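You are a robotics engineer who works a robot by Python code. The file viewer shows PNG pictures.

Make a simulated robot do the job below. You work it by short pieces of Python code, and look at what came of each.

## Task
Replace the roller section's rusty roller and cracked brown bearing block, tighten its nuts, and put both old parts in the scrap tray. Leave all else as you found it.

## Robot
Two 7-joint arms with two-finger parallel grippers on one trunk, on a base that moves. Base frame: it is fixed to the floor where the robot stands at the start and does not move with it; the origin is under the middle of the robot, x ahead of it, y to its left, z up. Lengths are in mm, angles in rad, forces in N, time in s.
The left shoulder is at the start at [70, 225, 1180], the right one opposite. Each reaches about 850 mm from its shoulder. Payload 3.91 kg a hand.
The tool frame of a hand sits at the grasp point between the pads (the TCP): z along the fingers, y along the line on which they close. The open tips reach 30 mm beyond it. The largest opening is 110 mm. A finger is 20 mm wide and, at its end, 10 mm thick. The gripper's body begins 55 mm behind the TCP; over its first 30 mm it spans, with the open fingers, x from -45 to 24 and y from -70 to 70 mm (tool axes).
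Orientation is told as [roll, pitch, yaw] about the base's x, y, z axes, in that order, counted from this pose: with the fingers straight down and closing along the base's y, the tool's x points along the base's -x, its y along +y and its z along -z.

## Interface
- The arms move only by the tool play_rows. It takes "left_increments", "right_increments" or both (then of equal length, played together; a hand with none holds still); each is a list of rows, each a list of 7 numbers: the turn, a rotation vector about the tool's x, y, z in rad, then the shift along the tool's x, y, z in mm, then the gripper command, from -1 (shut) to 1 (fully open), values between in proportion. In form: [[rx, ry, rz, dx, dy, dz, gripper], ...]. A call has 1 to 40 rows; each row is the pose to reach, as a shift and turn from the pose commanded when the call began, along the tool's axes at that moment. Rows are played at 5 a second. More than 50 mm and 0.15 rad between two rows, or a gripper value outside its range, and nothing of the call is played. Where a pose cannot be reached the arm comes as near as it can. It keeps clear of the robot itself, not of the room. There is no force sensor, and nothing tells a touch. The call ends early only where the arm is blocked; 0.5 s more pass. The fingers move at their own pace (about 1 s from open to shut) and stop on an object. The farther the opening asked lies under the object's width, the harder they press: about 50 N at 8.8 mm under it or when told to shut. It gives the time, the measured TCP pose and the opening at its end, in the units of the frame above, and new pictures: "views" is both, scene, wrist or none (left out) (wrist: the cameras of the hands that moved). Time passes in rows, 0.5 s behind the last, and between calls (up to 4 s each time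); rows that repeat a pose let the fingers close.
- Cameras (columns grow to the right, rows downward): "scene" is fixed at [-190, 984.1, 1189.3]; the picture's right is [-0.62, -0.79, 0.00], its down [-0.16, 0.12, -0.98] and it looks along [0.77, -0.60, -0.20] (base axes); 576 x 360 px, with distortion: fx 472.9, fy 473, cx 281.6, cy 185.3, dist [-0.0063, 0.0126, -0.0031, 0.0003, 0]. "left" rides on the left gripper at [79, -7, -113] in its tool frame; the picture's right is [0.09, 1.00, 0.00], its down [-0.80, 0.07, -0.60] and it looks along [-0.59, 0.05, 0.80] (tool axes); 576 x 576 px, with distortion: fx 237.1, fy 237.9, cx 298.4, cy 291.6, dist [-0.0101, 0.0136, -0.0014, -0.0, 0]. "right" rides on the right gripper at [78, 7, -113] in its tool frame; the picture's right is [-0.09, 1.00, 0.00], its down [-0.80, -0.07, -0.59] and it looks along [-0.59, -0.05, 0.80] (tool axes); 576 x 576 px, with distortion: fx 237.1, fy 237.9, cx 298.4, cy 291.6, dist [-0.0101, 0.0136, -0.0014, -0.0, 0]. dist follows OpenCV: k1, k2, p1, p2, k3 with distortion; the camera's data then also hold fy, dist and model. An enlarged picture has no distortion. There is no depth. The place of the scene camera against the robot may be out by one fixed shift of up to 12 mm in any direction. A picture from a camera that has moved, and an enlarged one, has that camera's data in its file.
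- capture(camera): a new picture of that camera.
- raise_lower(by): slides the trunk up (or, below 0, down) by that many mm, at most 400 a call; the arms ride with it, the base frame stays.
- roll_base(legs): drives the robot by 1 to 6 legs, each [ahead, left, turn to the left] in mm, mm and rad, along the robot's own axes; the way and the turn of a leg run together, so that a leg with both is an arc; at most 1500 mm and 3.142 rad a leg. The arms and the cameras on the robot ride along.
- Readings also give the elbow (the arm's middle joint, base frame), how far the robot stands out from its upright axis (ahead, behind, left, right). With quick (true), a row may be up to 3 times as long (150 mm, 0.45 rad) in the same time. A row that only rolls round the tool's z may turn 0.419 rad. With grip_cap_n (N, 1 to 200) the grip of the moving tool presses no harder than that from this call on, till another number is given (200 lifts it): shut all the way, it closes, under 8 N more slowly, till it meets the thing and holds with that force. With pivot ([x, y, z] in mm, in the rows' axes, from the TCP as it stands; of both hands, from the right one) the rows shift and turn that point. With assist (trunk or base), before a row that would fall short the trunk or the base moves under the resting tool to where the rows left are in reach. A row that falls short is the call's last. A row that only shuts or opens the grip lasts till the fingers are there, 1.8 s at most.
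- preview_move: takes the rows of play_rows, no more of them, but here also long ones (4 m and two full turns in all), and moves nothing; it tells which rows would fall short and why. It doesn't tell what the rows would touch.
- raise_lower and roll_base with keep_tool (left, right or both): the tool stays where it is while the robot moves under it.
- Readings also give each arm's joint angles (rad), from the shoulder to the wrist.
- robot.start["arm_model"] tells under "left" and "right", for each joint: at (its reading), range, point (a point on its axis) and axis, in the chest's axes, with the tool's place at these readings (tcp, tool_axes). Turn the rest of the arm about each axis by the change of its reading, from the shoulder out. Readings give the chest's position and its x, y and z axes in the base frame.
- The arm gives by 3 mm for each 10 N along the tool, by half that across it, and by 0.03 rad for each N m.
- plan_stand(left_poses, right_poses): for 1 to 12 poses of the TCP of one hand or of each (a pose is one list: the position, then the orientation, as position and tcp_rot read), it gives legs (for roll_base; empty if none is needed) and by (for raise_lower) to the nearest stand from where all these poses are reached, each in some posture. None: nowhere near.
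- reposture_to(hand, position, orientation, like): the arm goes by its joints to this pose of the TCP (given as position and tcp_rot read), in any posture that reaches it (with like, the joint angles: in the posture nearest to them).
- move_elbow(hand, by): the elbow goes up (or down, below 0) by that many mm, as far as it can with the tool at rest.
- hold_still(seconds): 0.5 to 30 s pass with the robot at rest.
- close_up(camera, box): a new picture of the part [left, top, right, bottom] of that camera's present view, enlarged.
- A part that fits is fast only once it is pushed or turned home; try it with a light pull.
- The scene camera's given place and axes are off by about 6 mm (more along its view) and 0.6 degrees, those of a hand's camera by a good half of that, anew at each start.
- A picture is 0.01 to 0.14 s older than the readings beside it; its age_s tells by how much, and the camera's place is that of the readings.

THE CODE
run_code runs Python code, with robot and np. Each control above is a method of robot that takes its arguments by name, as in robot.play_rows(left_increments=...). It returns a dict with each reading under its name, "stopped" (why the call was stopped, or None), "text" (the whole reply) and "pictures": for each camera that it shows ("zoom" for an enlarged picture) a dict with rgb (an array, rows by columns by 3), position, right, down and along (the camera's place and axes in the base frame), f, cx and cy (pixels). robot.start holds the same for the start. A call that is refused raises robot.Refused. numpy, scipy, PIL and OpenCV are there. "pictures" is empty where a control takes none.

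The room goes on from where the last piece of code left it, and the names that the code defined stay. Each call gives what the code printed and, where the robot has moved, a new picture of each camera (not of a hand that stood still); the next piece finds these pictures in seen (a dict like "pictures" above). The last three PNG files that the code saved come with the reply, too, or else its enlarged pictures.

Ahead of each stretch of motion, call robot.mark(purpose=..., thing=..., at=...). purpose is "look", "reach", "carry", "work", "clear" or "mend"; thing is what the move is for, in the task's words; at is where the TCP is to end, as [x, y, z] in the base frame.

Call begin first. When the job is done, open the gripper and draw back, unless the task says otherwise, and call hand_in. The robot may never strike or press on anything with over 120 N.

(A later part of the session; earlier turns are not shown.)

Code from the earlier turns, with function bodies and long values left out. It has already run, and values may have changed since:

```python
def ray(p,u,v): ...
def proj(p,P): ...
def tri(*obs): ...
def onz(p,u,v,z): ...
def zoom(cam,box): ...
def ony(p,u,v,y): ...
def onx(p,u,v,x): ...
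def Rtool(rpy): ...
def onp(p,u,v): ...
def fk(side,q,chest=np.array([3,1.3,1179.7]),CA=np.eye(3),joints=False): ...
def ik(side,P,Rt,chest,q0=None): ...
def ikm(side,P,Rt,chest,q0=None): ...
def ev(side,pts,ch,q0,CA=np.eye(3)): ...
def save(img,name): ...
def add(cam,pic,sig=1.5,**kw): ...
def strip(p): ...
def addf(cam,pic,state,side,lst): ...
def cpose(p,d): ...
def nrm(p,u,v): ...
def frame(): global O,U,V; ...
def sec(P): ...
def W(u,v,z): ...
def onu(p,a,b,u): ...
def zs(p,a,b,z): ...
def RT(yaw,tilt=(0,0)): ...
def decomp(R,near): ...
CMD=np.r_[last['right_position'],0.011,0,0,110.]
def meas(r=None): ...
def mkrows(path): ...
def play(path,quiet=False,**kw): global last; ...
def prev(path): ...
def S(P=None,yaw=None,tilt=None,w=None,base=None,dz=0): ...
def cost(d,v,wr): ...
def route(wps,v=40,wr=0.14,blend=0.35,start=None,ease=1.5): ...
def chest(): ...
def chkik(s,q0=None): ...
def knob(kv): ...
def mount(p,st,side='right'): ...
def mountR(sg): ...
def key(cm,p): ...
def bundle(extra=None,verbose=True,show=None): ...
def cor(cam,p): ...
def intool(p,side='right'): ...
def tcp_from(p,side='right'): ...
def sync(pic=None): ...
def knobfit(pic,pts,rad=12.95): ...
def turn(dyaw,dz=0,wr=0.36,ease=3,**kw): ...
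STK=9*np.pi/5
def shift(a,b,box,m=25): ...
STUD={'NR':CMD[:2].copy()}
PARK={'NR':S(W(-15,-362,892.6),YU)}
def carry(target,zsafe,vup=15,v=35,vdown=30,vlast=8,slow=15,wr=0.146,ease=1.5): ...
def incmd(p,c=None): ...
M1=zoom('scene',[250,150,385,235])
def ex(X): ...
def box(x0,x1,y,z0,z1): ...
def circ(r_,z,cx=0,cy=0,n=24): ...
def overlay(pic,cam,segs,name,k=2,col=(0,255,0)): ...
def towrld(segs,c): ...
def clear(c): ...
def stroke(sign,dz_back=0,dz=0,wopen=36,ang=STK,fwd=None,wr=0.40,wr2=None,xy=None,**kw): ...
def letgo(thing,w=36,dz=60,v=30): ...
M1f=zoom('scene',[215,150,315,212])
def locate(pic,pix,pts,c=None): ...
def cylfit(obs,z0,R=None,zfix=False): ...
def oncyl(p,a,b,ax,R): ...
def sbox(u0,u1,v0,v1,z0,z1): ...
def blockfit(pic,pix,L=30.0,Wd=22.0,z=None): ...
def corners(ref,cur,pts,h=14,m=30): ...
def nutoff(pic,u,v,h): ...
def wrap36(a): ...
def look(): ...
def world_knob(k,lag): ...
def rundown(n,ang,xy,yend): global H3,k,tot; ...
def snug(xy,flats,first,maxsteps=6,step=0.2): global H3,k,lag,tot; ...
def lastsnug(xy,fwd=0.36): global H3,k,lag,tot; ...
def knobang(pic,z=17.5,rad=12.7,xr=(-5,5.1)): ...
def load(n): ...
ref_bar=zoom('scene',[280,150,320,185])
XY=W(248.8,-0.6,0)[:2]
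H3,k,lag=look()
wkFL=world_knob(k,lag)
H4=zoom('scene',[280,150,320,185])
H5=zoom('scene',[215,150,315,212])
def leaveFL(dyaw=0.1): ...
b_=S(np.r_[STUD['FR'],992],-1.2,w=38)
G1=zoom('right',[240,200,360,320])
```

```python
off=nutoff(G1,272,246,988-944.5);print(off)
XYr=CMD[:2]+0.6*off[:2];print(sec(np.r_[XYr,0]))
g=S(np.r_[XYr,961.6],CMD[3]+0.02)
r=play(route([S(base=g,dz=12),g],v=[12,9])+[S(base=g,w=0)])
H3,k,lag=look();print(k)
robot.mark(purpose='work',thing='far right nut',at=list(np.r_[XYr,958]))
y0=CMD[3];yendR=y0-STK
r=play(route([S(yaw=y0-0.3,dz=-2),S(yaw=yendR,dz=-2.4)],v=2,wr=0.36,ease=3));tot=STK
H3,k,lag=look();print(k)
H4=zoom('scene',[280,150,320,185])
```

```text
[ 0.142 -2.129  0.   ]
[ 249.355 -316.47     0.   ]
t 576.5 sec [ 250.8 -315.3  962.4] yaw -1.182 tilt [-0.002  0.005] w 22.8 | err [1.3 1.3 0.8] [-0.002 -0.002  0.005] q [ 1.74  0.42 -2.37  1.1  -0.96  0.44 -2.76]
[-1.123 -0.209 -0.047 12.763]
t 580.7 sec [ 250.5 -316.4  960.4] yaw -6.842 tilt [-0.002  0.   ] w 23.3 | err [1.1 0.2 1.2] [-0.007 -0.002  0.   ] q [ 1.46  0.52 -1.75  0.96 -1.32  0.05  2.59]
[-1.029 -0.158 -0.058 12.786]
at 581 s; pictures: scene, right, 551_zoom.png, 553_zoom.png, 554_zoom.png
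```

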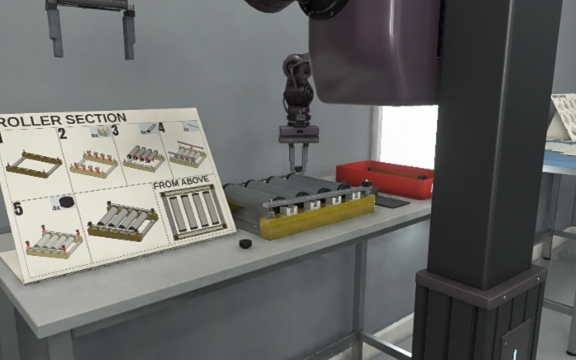

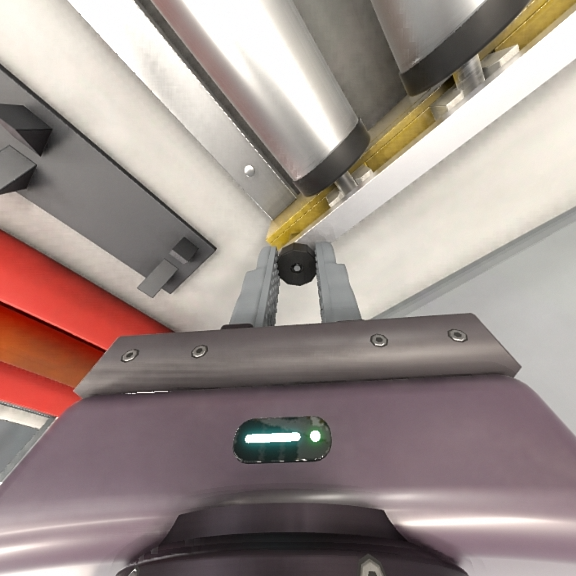

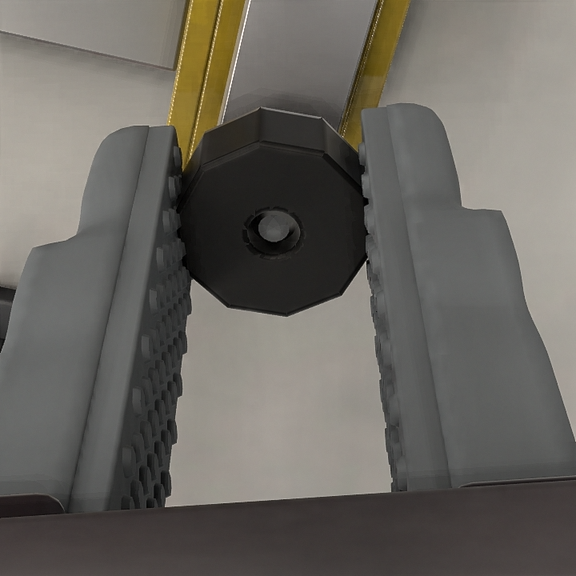

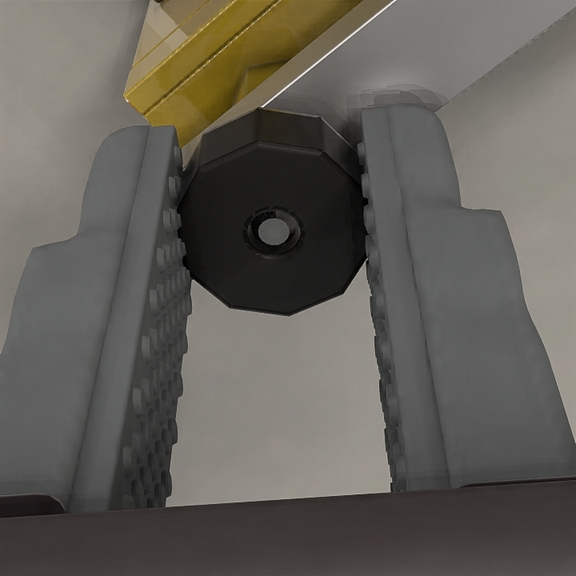

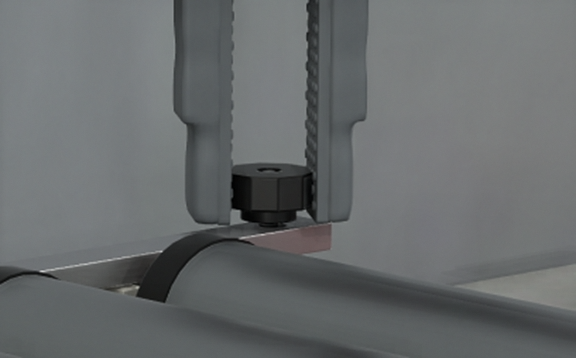

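```python
rundown(3,STK,XYr,yendR)
H3,k,lag=look();print('lag',lag)
H4=zoom('scene',[280,150,320,185]);H5=zoom('scene',[215,150,315,212])
```

```text
t 589.7 sec [ 251.  -316.8  960.6] yaw -6.842 tilt [ 0.001 -0.008] w 24.3 | err [ 1.6 -0.2  0.9] [-0.007  0.001 -0.008] q [ 1.47  0.53 -1.76  0.98 -1.31  0.06  2.6 ]
   angle before -0.059 turns 1.81
t 598.5 sec [ 249.5 -315.8  960. ] yaw -6.835 tilt [ 0.001 -0.001] w 24.8 | err [0.1 0.7 1.2] [-0.     0.001 -0.001] q [ 1.48  0.52 -1.81  0.97 -1.29  0.09  2.6 ]
   angle before -0.012 turns 2.71
t 607.3 sec [ 249.7 -315.9  959.8] yaw -6.835 tilt [-0.    -0.002] w 24.2 | err [0.3 0.6 1.9] [-0.    -0.    -0.002] q [ 1.47  0.52 -1.77  0.96 -1.31  0.06  2.59]
   angle before -0.001 turns 3.61
[ 0.227 -0.118  0.002 12.984]
lag -0.001914164200151447
at 607 s; pictures: scene, 563_zoom.png, 564_zoom.png, 565_zoom.png
```

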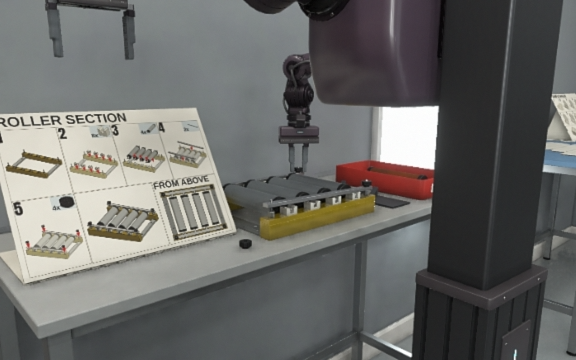

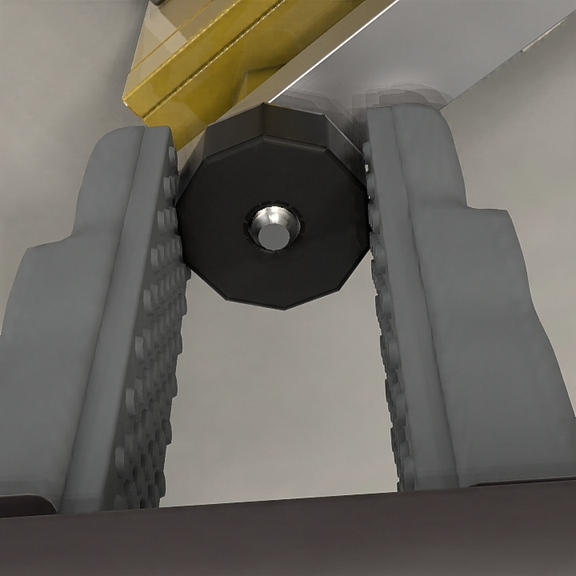

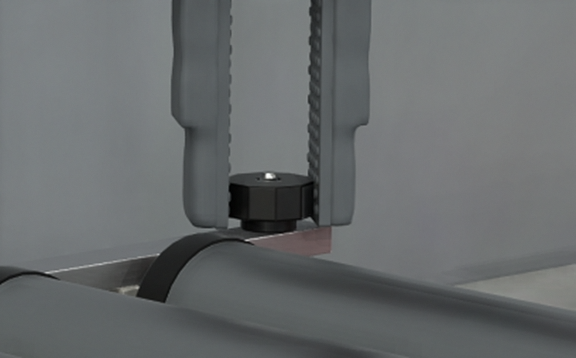

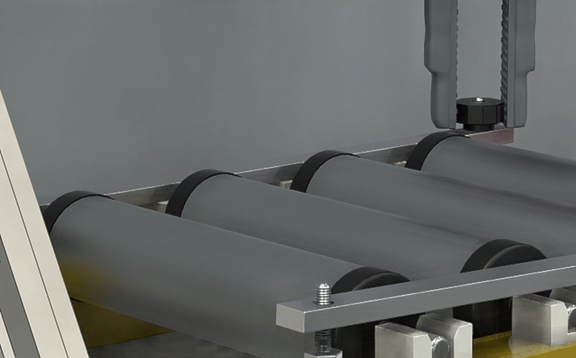

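```python
r=stroke(-1,dz_back=957.8-CMD[2],dz=-0.3,ang=8*np.pi/5,fwd=2.0,wr2=0.25,xy=XYr);tot+=2.0
H3,k,lag=look();a0=k[2];print('   turns %.2f lag %.3f'%(tot/2/np.pi,lag),k)
for i in range(5):
    if lag>0.016: break
    w0=world_knob(k,lag)
    r=play(route([S(yaw=CMD[3]-0.3,dz=-0.04)],wr=0.15,ease=1))
    H3,k,lag=look();mv=wrap36(world_knob(k,lag)-w0+0.2)-0.2;tot-=mv
    print('   turns %.2f slip %.3f lag %.3f moved %.3f'%(tot/2/np.pi,wrap36(k[2]-a0),lag,mv),k)
    if mv>-0.2 or r['stopped']: break
H5=zoom('scene',[215,150,315,212])
```

```text
t 614.6 sec [ 249.7 -315.3  958. ] yaw -3.804 tilt [ 0.    -0.003] w 22.8 | err [0.2 1.2 0.5] [ 0.004  0.    -0.003] q [ 1.49  0.52 -1.82  0.98 -1.28  0.1  -0.42]
   turns 3.92 lag 0.003 [-0.126 -0.206 -0.064 12.527]
t 615.5 sec [ 249.8 -315.2  957.9] yaw -4.105 tilt [ 0.001 -0.004] w 22.8 | err [0.3 1.3 0.4] [ 0.003  0.001 -0.004] q [ 1.49  0.52 -1.82  0.98 -1.28  0.1  -0.12]
   turns 3.97 slip 0.002 lag 0.003 moved -0.303 [-0.422 -0.142 -0.062 12.792]
t 616.4 sec [ 249.9 -315.1  957.9] yaw -4.401 tilt [ 0.    -0.001] w 22.8 | err [0.4 1.4 0.5] [ 0.007  0.    -0.001] q [ 1.5   0.52 -1.84  0.98 -1.27  0.11  0.18]
   turns 4.02 slip -0.003 lag 0.006 moved -0.292 [-0.368 -0.221 -0.067 12.704]
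t 617.5 sec [ 249.9 -315.1  957.9] yaw -4.703 tilt [-0.001 -0.003] w 22.8 | err [0.4 1.4 0.5] [ 0.005 -0.001 -0.003] q [ 1.5   0.52 -1.85  0.98 -1.27  0.12  0.49]
   turns 4.07 slip 0.005 lag 0.005 moved -0.308 [-0.375 -0.209 -0.059 12.704]
t 618.4 sec [ 250.  -315.3  957.8] yaw -4.998 tilt [ 0.001 -0.003] w 22.8 | err [0.5 1.3 0.5] [ 0.01   0.001 -0.003] q [ 1.48  0.52 -1.82  0.98 -1.27  0.1   0.77]
   turns 4.11 slip -0.009 lag 0.011 moved -0.281 [-0.439 -0.281 -0.073 12.649]
t 619.3 sec [ 250.1 -315.3  957.8] yaw -5.299 tilt [ 0.002 -0.005] w 22.8 | err [0.6 1.3 0.5] [ 0.009  0.002 -0.005] q [ 1.47  0.52 -1.8   0.97 -1.29  0.08  1.06]
   turns 4.16 slip -0.017 lag 0.010 moved -0.293 [-0.483 -0.347 -0.081 12.647]
at 619 s; pictures: scene, right, 576_zoom.png, 578_zoom.png, 579_zoom.png
```

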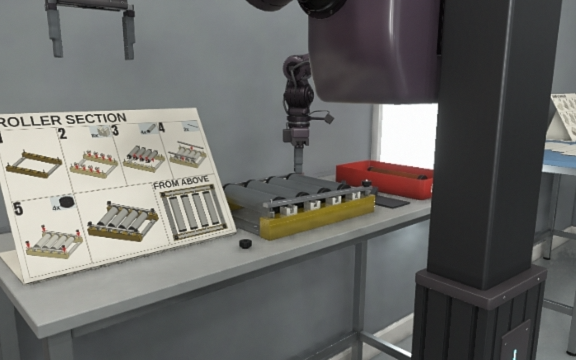

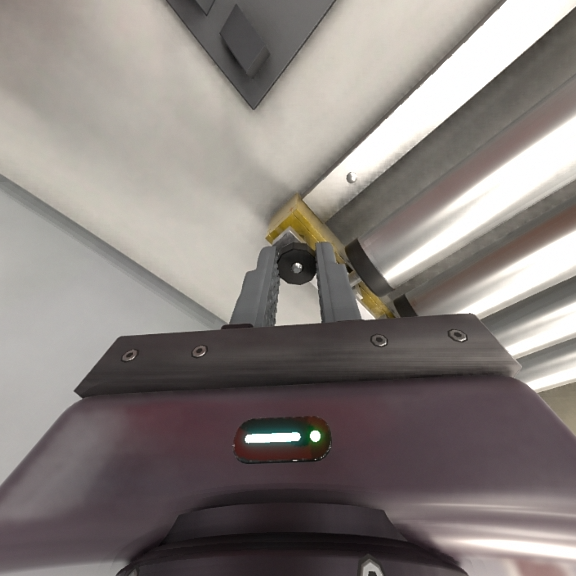

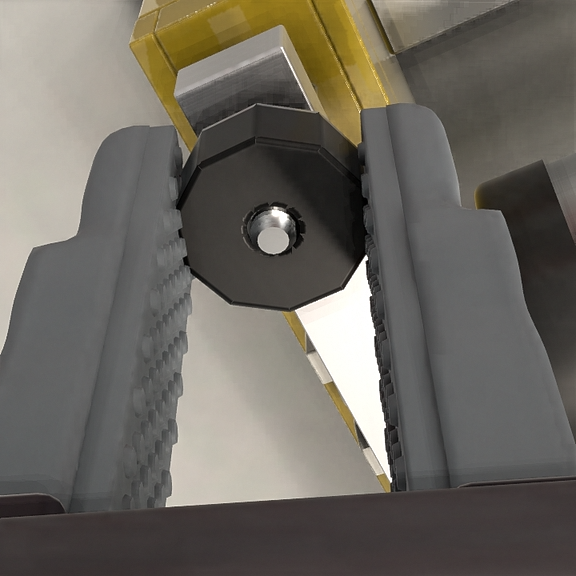

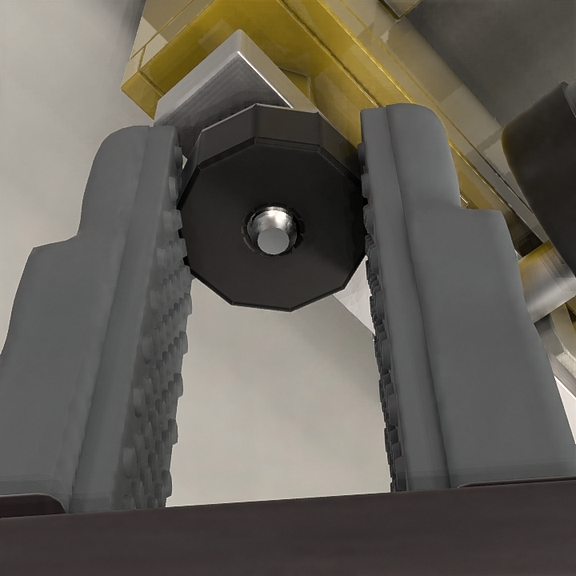

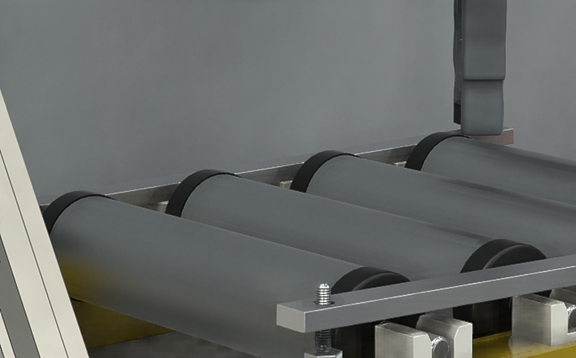

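```python
def steps(n,step=0.36,lagmax=0.021,ymin=-9):
    global H3,k,lag,tot
    a0=k[2]
    for i in range(n):
        if lag>lagmax or CMD[3]-step<ymin: break
        w0=world_knob(k,lag)
        r=play(route([S(yaw=CMD[3]-step,dz=-0.05)],wr=0.16,ease=1))
        H3,k,lag=look();mv=wrap36(world_knob(k,lag)-w0+0.2)-0.2;tot-=mv
        print('   turns %.2f slip %.3f lag %.3f moved %.3f'%(tot/2/np.pi,wrap36(k[2]-a0),lag,mv),k)
        if mv>-step+0.09 or r['stopped']: break
steps(4,0.38,ymin=-6.9)
H5=zoom('scene',[215,150,315,212])
```

```text
t 620.5 sec [ 250.1 -315.4  957.8] yaw -5.677 tilt [ 0.001 -0.003] w 22.8 | err [0.6 1.2 0.5] [ 0.011  0.001 -0.003] q [ 1.48  0.52 -1.81  0.97 -1.28  0.09  1.44]
   turns 4.22 slip -0.023 lag 0.011 moved -0.355 [-0.571 -0.217 -0.104 12.685]
t 621.6 sec [ 249.7 -315.5  957.7] yaw -6.043 tilt [ 0.002 -0.007] w 23.2 | err [0.3 1.  0.5] [ 0.025  0.002 -0.007] q [ 1.48  0.54 -1.79  0.99 -1.29  0.08  1.82]
   turns 4.27 slip -0.043 lag 0.023 moved -0.348 [-0.244 -0.178 -0.124 13.128]
at 622 s; pictures: scene, right, 582_zoom.png, 584_zoom.png, 585_zoom.png
```

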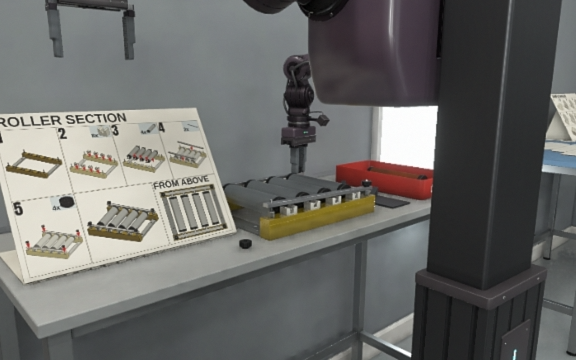

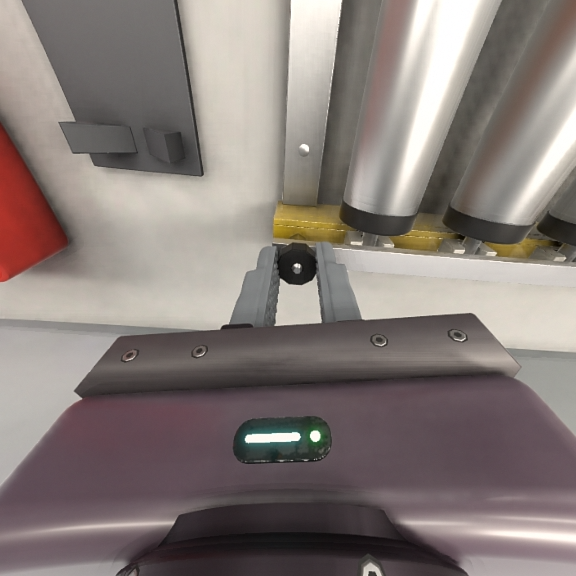

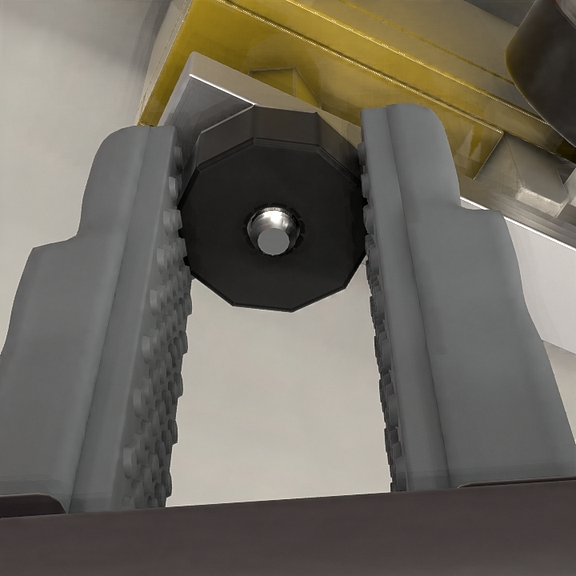

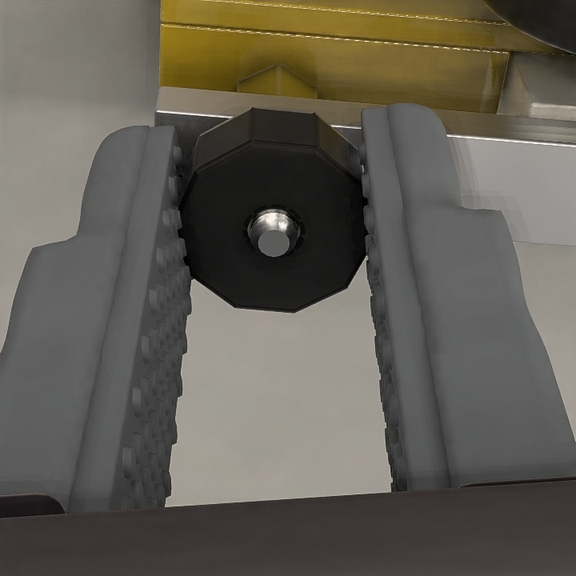

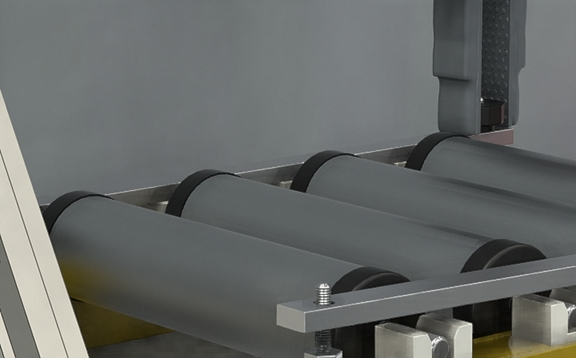

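```python
steps(2,0.2,lagmax=0.05,ymin=-6.9)
```

```text
t 622.5 sec [ 249.6 -315.5  957.7] yaw -6.245 tilt [ 0.001 -0.004] w 23.3 | err [0.2 1.  0.5] [ 0.023  0.001 -0.004] q [ 1.5   0.52 -1.84  0.99 -1.27  0.11  2.03]
   turns 4.30 slip -0.029 lag 0.023 moved -0.171 [-0.413 -0.179 -0.153 13.141]
t 623.3 sec [ 248.4 -315.2  959.3] yaw -6.442 tilt [ 0.002 -0.004] w 24.0 | err [-1.1  1.2  2.2] [ 0.026  0.002 -0.004] q [ 1.48  0.53 -1.79  0.98 -1.29  0.08  2.21]
   turns 4.31 slip -0.127 lag 0.026 moved -0.099 [-1.645 -0.181 -0.251 13.128]
at 623 s; pictures: scene, right, 588_zoom.png, 590_zoom.png
```

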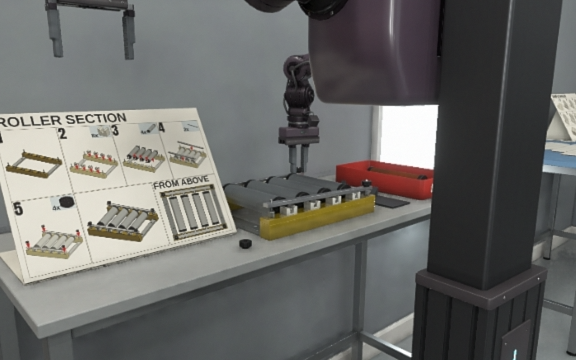

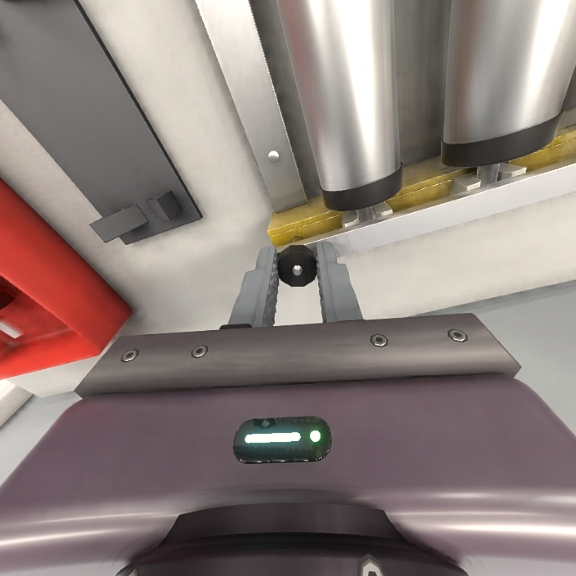

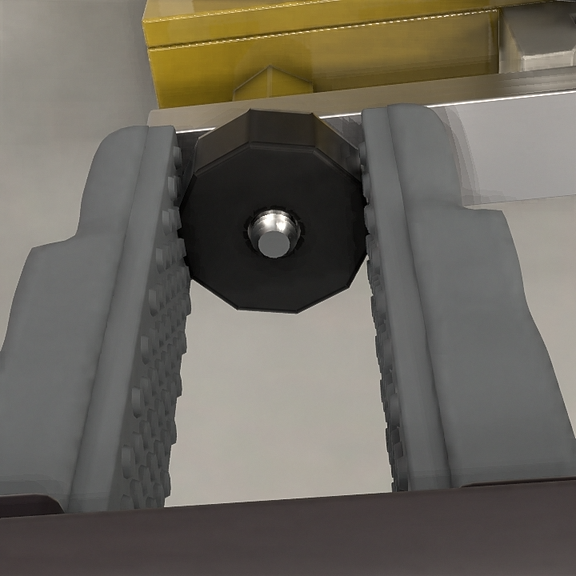

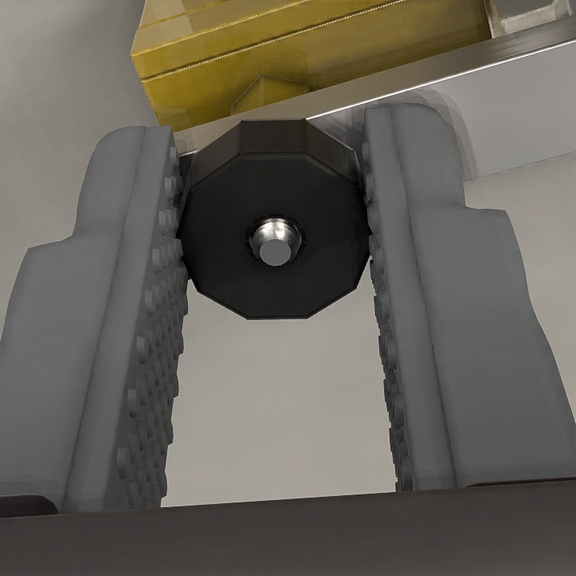

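```python
letgo('far right nut',36,24,v=18)
H4=zoom('scene',[280,150,320,185])
robot.mark(purpose='reach',thing='far left nut',at=list(np.r_[STUD['FL'],958]))
yk=wkFL-np.pi/5
n_=S(W(245,-45,988),yk,w=38)
a_=S(W(247,-1.8,981),yk,w=38)
p=route([S(dz=4,yaw=CMD[3]+0.1),n_,a_,S(W(248.4,-0.6,970),yk,w=38),S(W(248.4,-0.6,957.6),yk,w=38)],v=[10,35,18,12,10],wr=0.146);print(len(p))
print(min(min(clear(s)[k_] for k_ in ('body','back','flange','cam')) for s in p))
r=play(p)
H3,k,lag=look();print(k,lag)
```

```text
26
15.150741919292683
t 630.7 sec [248.4   0.7 959.1] yaw -3.627 tilt [-0.001  0.004] w 36.9 | err [-0.   1.3  1.5] [-0.001 -0.001  0.004] q [ 1.54 -0.34 -2.28  0.56 -1.12  0.56 -0.03]
[ 1.282 -0.271 -0.005 12.691] -0.0011534950446541181
at 631 s; pictures: scene, right, 593_zoom.png, 595_zoom.png
```

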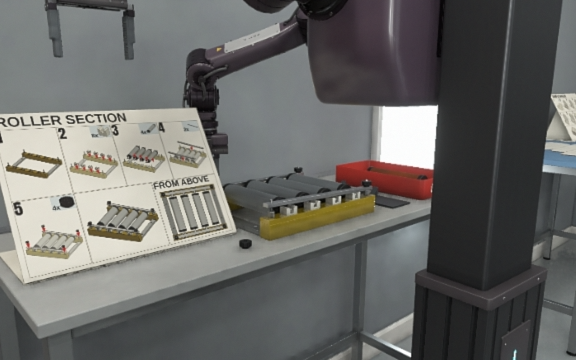

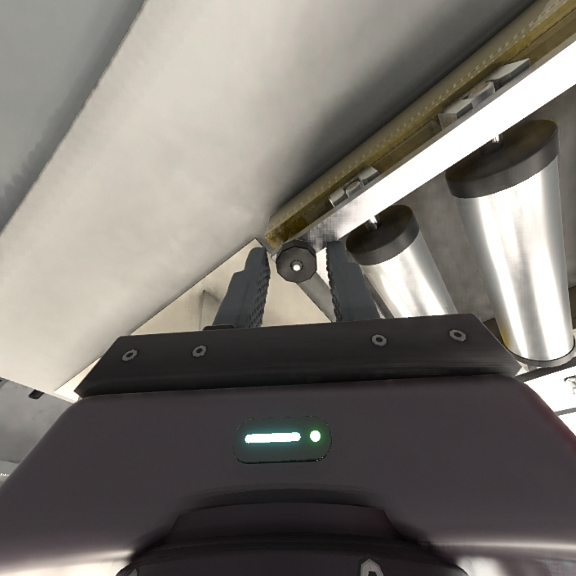

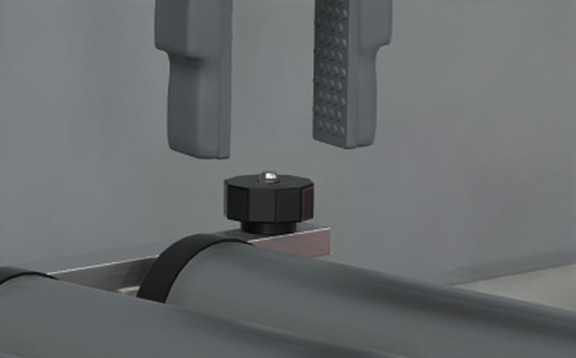

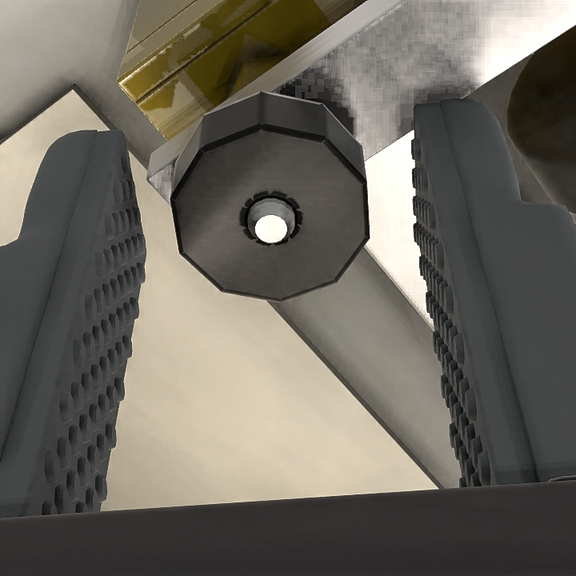

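```python
robot.mark(purpose='work',thing='far left nut',at=list(np.r_[STUD['FL'],957.5]))
r=play([S(w=0)])
H3,k,lag=look();print(k,lag);tot=4.0*2*np.pi
steps(7,0.3,lagmax=0.04,ymin=-6.2)
H5=zoom('scene',[215,150,315,212])
```

```text
t 632.0 sec [248.3   0.8 959. ] yaw -3.620 tilt [-0.003  0.003] w 23.3 | err [-0.1  1.4  1.4] [ 0.006 -0.003  0.003] q [ 1.55 -0.34 -2.27  0.58 -1.12  0.55 -0.03]
[ 1.359 -0.07   0.016 12.679] 0.005322688330114733
t 633.1 sec [248.6   1.2 959. ] yaw -3.910 tilt [-0.     0.001] w 23.3 | err [0.1 1.8 1.4] [ 0.016 -0.     0.001] q [ 1.52 -0.33 -2.19  0.52 -1.18  0.48  0.18]
   turns 4.05 slip -0.002 lag 0.016 moved -0.287 [ 1.365 -0.123  0.014 12.707]
t 633.9 sec [249.4   1.  958.1] yaw -4.204 tilt [0.006 0.001] w 23.4 | err [0.9 1.6 0.6] [0.022 0.006 0.001] q [ 1.5  -0.34 -2.17  0.48 -1.21  0.46  0.44]
   turns 4.09 slip 0.001 lag 0.022 moved -0.297 [ 1.329 -0.097  0.017 12.685]
t 634.9 sec [249.9   1.1 958. ] yaw -4.508 tilt [ 0.007 -0.003] w 23.5 | err [1.4 1.8 0.5] [ 0.018  0.007 -0.003] q [ 1.5  -0.33 -2.14  0.5  -1.22  0.43  0.74]
   turns 4.14 slip -0.002 lag 0.017 moved -0.301 [ 1.281 -0.182  0.014 12.686]
t 636.0 sec [250.5   1.2 957.6] yaw -4.806 tilt [ 0.005 -0.001] w 23.5 | err [2.  1.9 0.2] [ 0.02   0.005 -0.001] q [ 1.49 -0.35 -2.16  0.46 -1.22  0.46  1.02]
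   turns 4.19 slip -0.005 lag 0.021 moved -0.293 [ 1.255 -0.165  0.011 12.694]
t 637.1 sec [249.4  -0.1 958.1] yaw -5.112 tilt [ 0.    -0.004] w 24.6 | err [1.  0.5 0.7] [ 0.014  0.    -0.004] q [ 1.5  -0.33 -2.13  0.49 -1.23  0.42  1.33]
   turns 4.20 slip -0.215 lag 0.013 moved -0.099 [-1.007 -0.14  -0.199 12.72 ]
at 637 s; pictures: scene, right, 606_zoom.png, 608_zoom.png, 609_zoom.png
```

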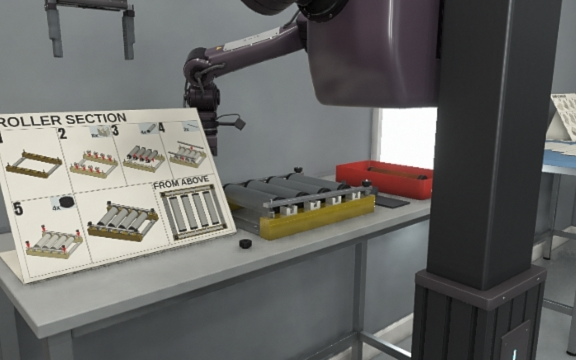

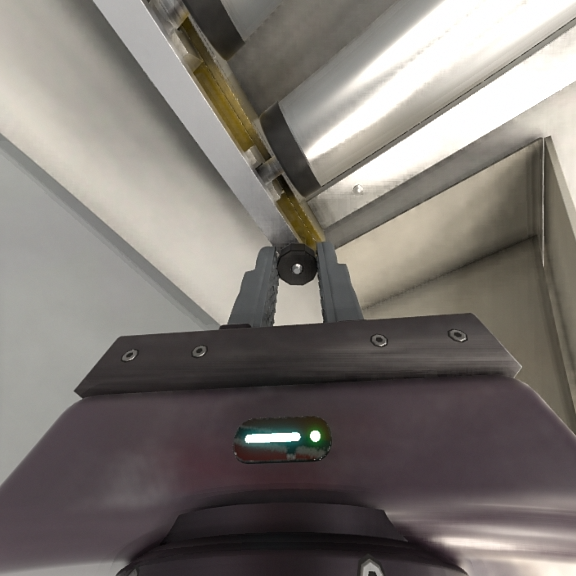

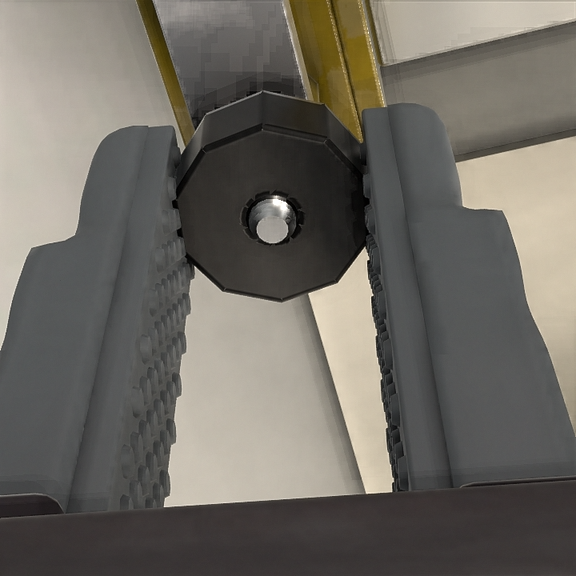

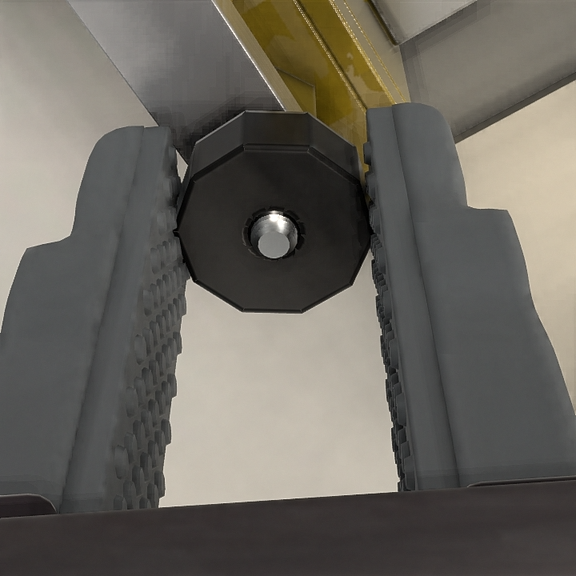

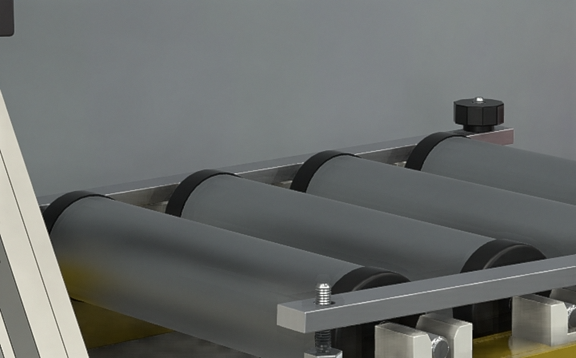

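```python
print(CMD)
print(meas())
Z=zoom('scene',[250,150,385,235])
```

```text
[828.549 427.381 957.35   -5.126   0.      0.      0.   ]
[829.5   427.9   958.1    -5.112   0.     -0.004  24.6  ]
at 637 s; pictures: 611_zoom.png
```

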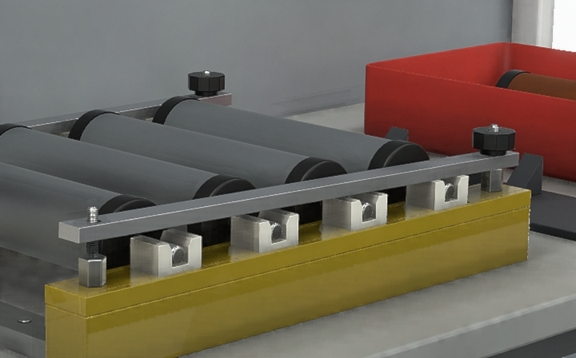

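```python
leaveFL(dyaw=-0.1)
yA=-5.74-2*np.pi/10
tgt=S(np.r_[STUD['NR'][:2],957.5],yaw=yA,w=37)
robot.mark(purpose='mend',thing='near right nut',at=list(tgt[:3]))
p=route([S(base=tgt,dz=30),S(base=tgt,dz=12),tgt],v=[40,14,8],ease=1.5)
print(len(p),STUD['NR'])
prev(p)
print('clear',min(min(clear(s)[k_] for k_ in ('body','back','flange','cam')) for s in p))
```

```text
clearance 11.4
14 [601.037  96.67 ]
every row is in reach
clear 43.346851192772405
at 639 s; pictures: scene, right
```

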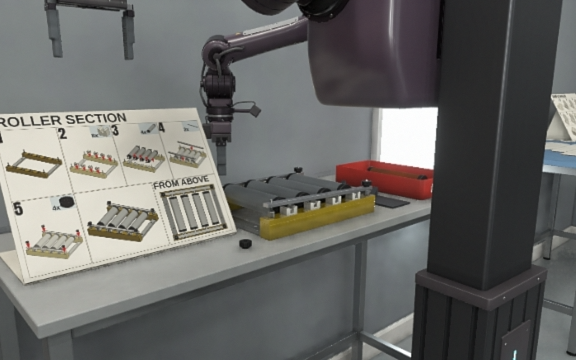

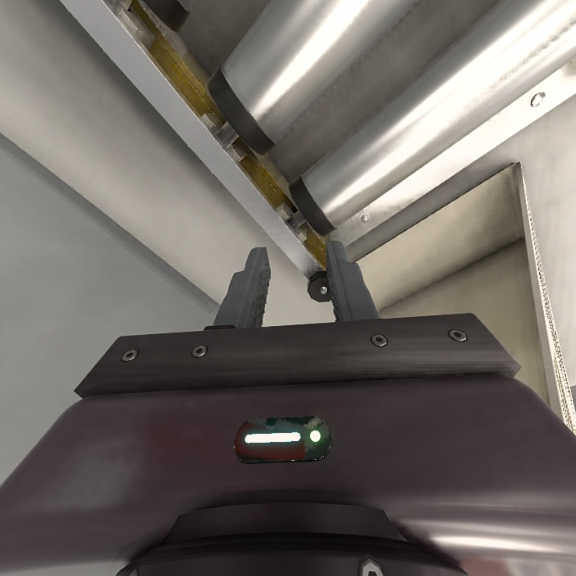

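```python
r=play(p)
H3,k,lag=look();print(k,lag,wrap36(world_knob(k,lag)-CMD[3]))
Z=zoom('scene',[250,150,385,235])
```

```text
t 643.2 sec [  -0.5 -315.   958.9] yaw -6.369 tilt [-0.001  0.   ] w 36.5 | err [-0.3  0.7  1.4] [-0.001 -0.001  0.   ] q [ 1.61  1.19 -2.02  2.13 -1.2  -0.21  2.57]
[ 0.85  -0.286 -0.003 12.899] -0.0014019553118380657 0.001598044688162048
at 643 s; pictures: scene, right, 616_zoom.png, 617_zoom.png
```

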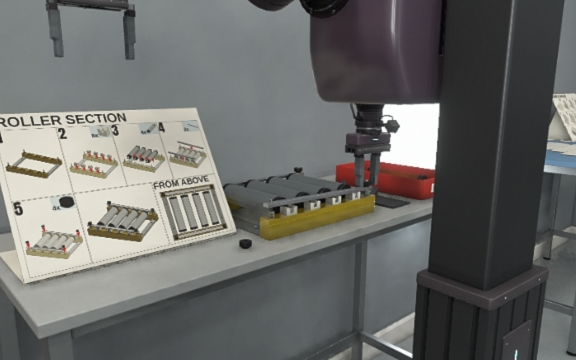

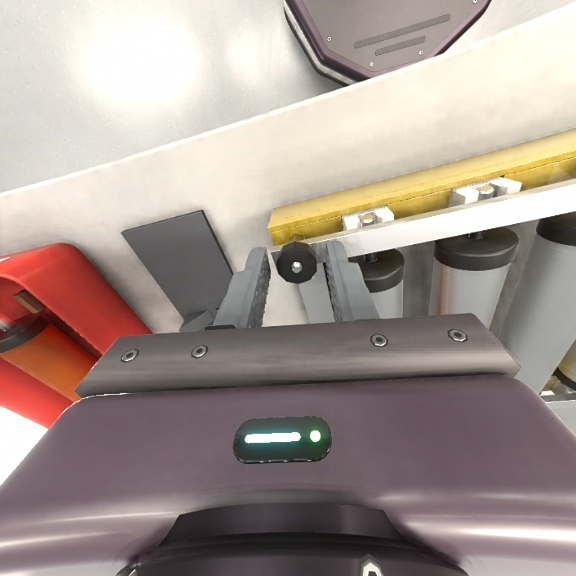

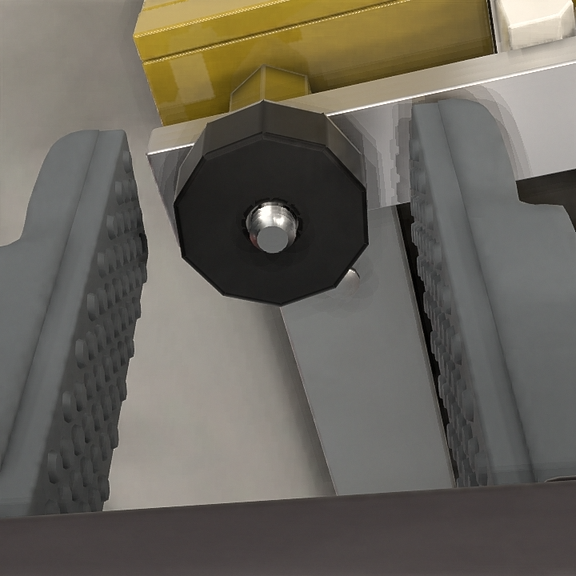

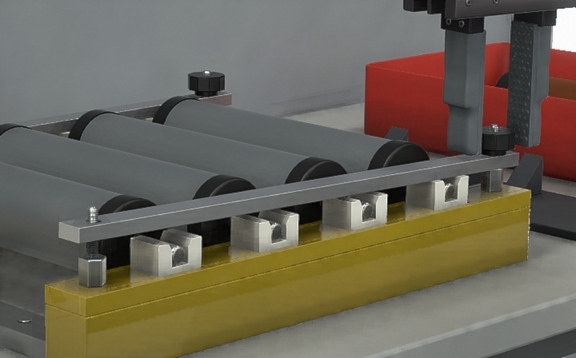

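```python
robot.mark(purpose='mend',thing='near right nut',at=list(CMD[:3]+[0,0,0.8]))
y0=CMD[3];w0=world_knob(k,lag)
s2=S(w=0)
ds=[0.3]+[0.3+0.4*i for i in range(1,13)]+[5.28,5.34]
p=[s2]+[S(base=s2,yaw=y0+d,dz=d/2/np.pi) for d in ds]
r=play(p)
H3,k,lag=look();print(k,lag,'slip',wrap36(world_knob(k,lag)-w0-5.34))
Z=zoom('scene',[250,150,385,235]);Z2=zoom('scene',[255,183,305,225])
```

```text
t 647.2 sec [   0.7 -315.4  961. ] yaw -1.027 tilt [-0.001 -0.001] w 23.2 | err [0.9 0.4 2.7] [ 0.001 -0.001 -0.001] q [ 1.7   1.16 -2.14  2.14 -1.16 -0.19 -2.75]
[ 0.6   -0.019 -0.038 12.904] 0.0007169090732555006 slip 0.03711886438509371
at 647 s; pictures: scene, right, 620_zoom.png, 621_zoom.png, 622_zoom.png
```

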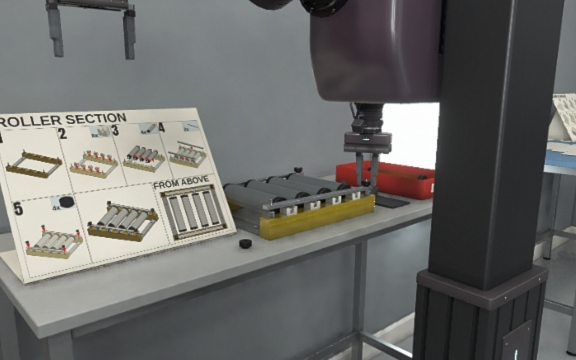

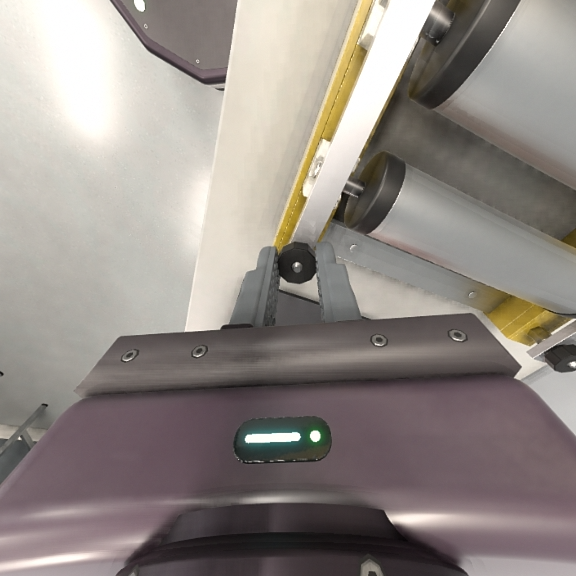

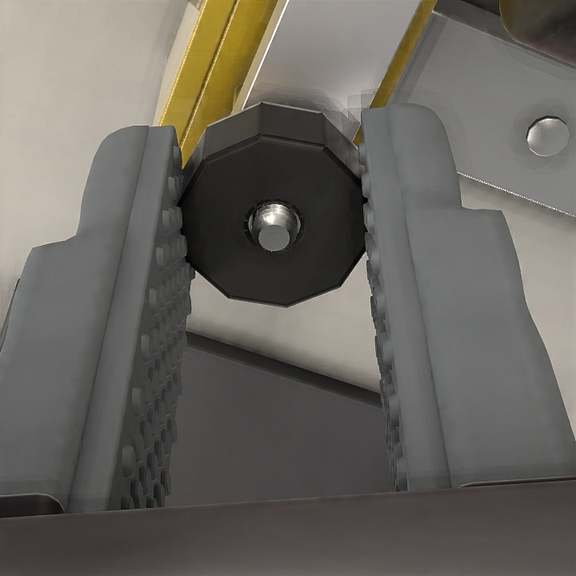

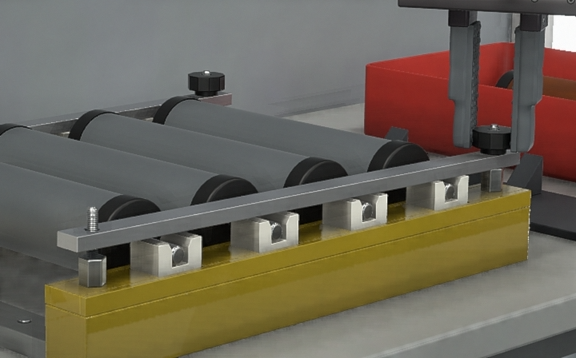

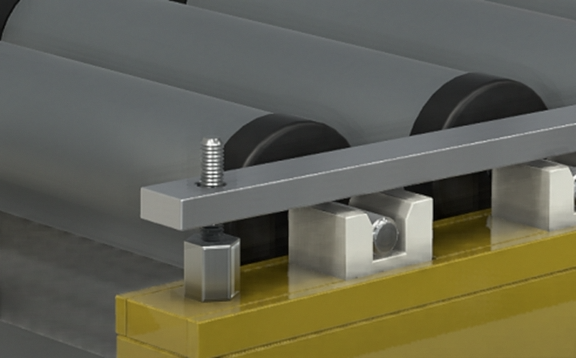

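```python
from PIL import Image
print(M1['rgb'].shape,M1['f'],Z2['f'],Z['f'])
A=M1['rgb'];
Image.fromarray(np.vstack([A,Z2['rgb']]) if A.shape[1]==Z2['rgb'].shape[1] else A).save('cmp.png')
```

```text
(358, 576, 3) 1993.3 4033.5 1993.3
at 647 s; pictures: cmp.png
```

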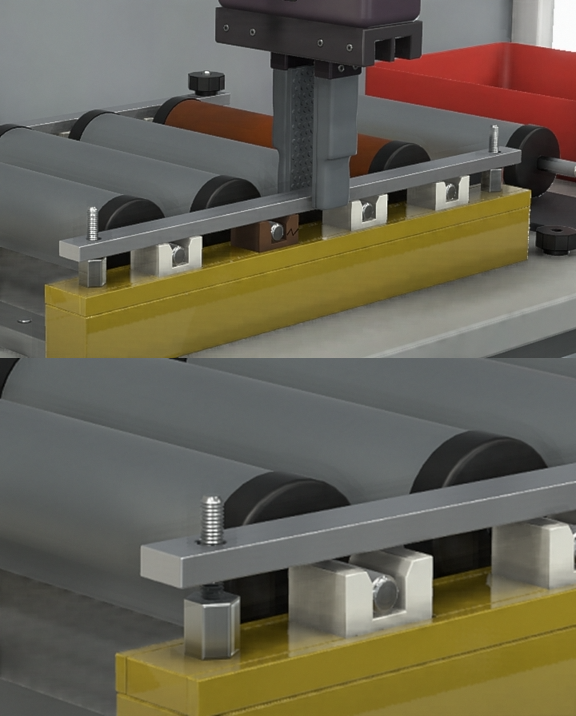

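```python
print(shift(M1,Z,[54,236,84,262],m=22), shift(M1,Z,[400,150,440,180],m=10), shift(M1,Z,[150,215,200,236],m=16))
d=np.linalg.norm(np.r_[STUD['NL'][:2],926]-np.array(Z['position']));print(d,d/Z['f'])
im=np.hstack([M1['rgb'][195:295,40:140],Z['rgb'][195:295,40:140]])
Image.fromarray(im).resize((1200,600),Image.BICUBIC).save('cmp.png')
```

```text
(-2.1, -9.62, 0.96) (-1.17, -0.92, 0.95) (-3.63, -6.91, 0.94)
995.3958105152012 0.4993707974289877
at 647 s; pictures: cmp.png
```

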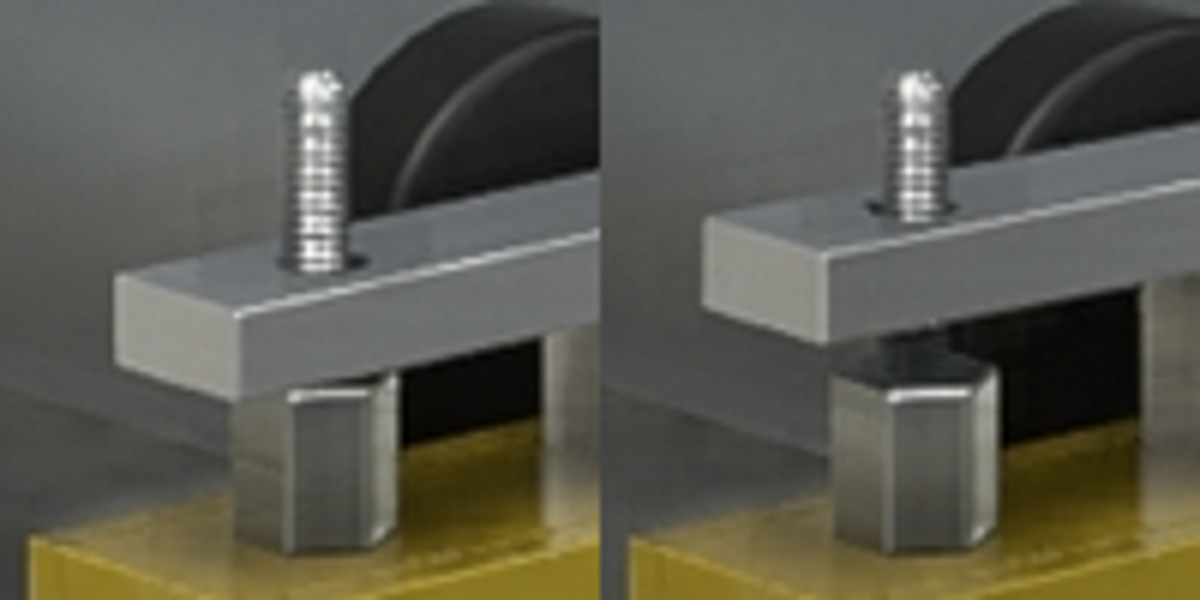

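```python
robot.mark(purpose='mend',thing='near right nut',at=list(CMD[:3]))
w0=world_knob(k,lag)
r=stroke(+1,dz_back=-0.6,dz=0.4,ang=np.pi-0.03,fwd=2.85)
H3,k,lag=look();print(k,lag,'slip',wrap36(world_knob(k,lag)-w0-2.85))
Z=zoom('scene',[250,150,385,235])
print(shift(M1,Z,[54,236,84,262],m=22))
```

```text
t 653.2 sec [   0.1 -316.7  959.6] yaw -1.286 tilt [ 0.002 -0.006] w 22.8 | err [ 0.4 -0.9  1.5] [ 0.004  0.002 -0.006] q [ 1.71  1.17 -2.14  2.14 -1.16 -0.19 -2.5 ]
[ 1.139 -0.063 -0.074 12.983] 0.004315120066551215 slip 0.06959821099329488
(-2.26, -2.16, 0.98)
at 653 s; pictures: scene, right, 625_zoom.png, 626_zoom.png
```

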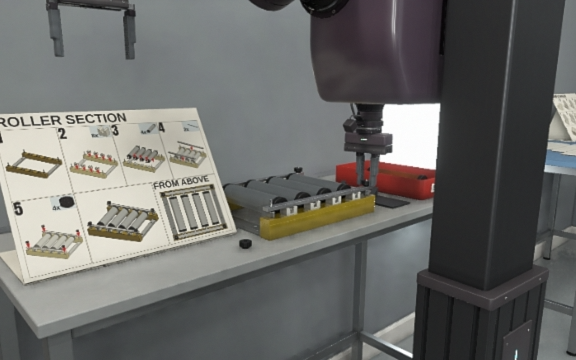

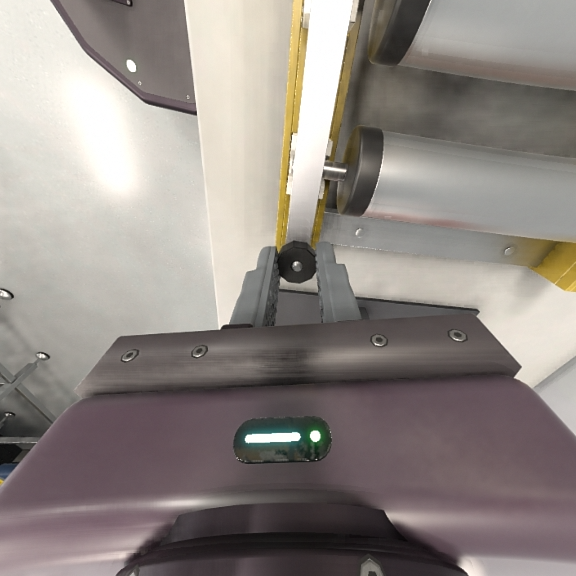

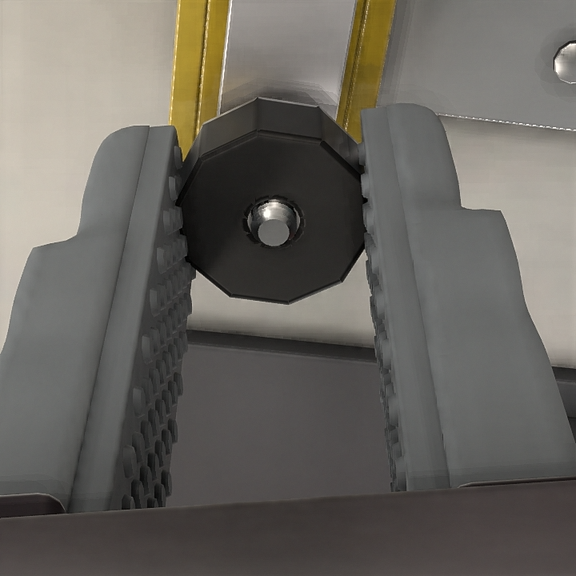

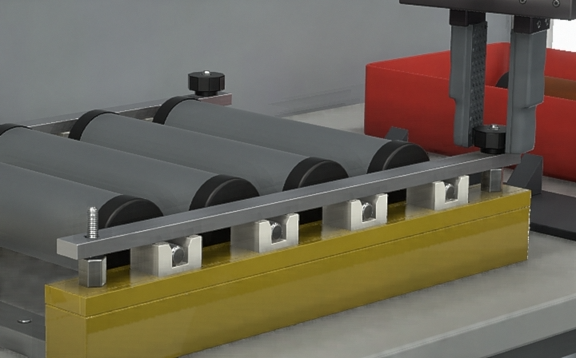

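```python
NRk=world_knob(k,lag);NRtot=3.965;print(NRk,PARK['NL'])
pk=np.array(PARK['NL'],float)
letgo('near right nut',w=37,dz=30,v=20)
hv=S(pk[:3],yaw=pk[3] if len(pk)>3 else -0.25,w=37,dz=28)
robot.mark(purpose='reach',thing='near left nut',at=list(pk[:3]))
a=S(base=hv);a[2]=CMD[2]+3
# stay high until past the stud, then sink toward the nut
mid=S(base=a,P=W(-12,35,CMD[2]+3))
p=route([mid,S(base=hv,dz=35),hv],v=[42,30,18],ease=1.5)
print(len(p));prev(p)
print('clear',{k_:round(min(clear(s)[k_] for s in p),1) for k_ in clear(p[0])})
for s in p: print(sec(s[:3]).round(0),round(s[3],2))
```

```text
-1.2115960642412014 [560.591 490.689 892.6    -0.25    0.      0.      0.   ]
14
every row is in reach
clear {'body': np.float64(101.6), 'back': np.float64(91.3), 'flange': np.float64(119.2), 'wrist': np.float64(134.0), 'cam': np.float64(175.8)}
[  -1. -302.  988.] -1.25
[  -2. -265.  989.] -1.14
[  -3. -224.  989.] -1.02
[  -5. -183.  989.] -0.9
[  -6. -142.  990.] -0.77
[  -7. -101.  990.] -0.65
[ -9. -59. 990.] -0.53
[-10. -18. 991.] -0.41
[-12.  22. 990.] -0.29
[-13.  51. 978.] -0.25
[-14.  72. 960.] -0.25
[-15.  80. 942.] -0.25
[-15.  80. 926.] -0.25
[-15.  80. 921.] -0.25
at 655 s; pictures: scene, right
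```

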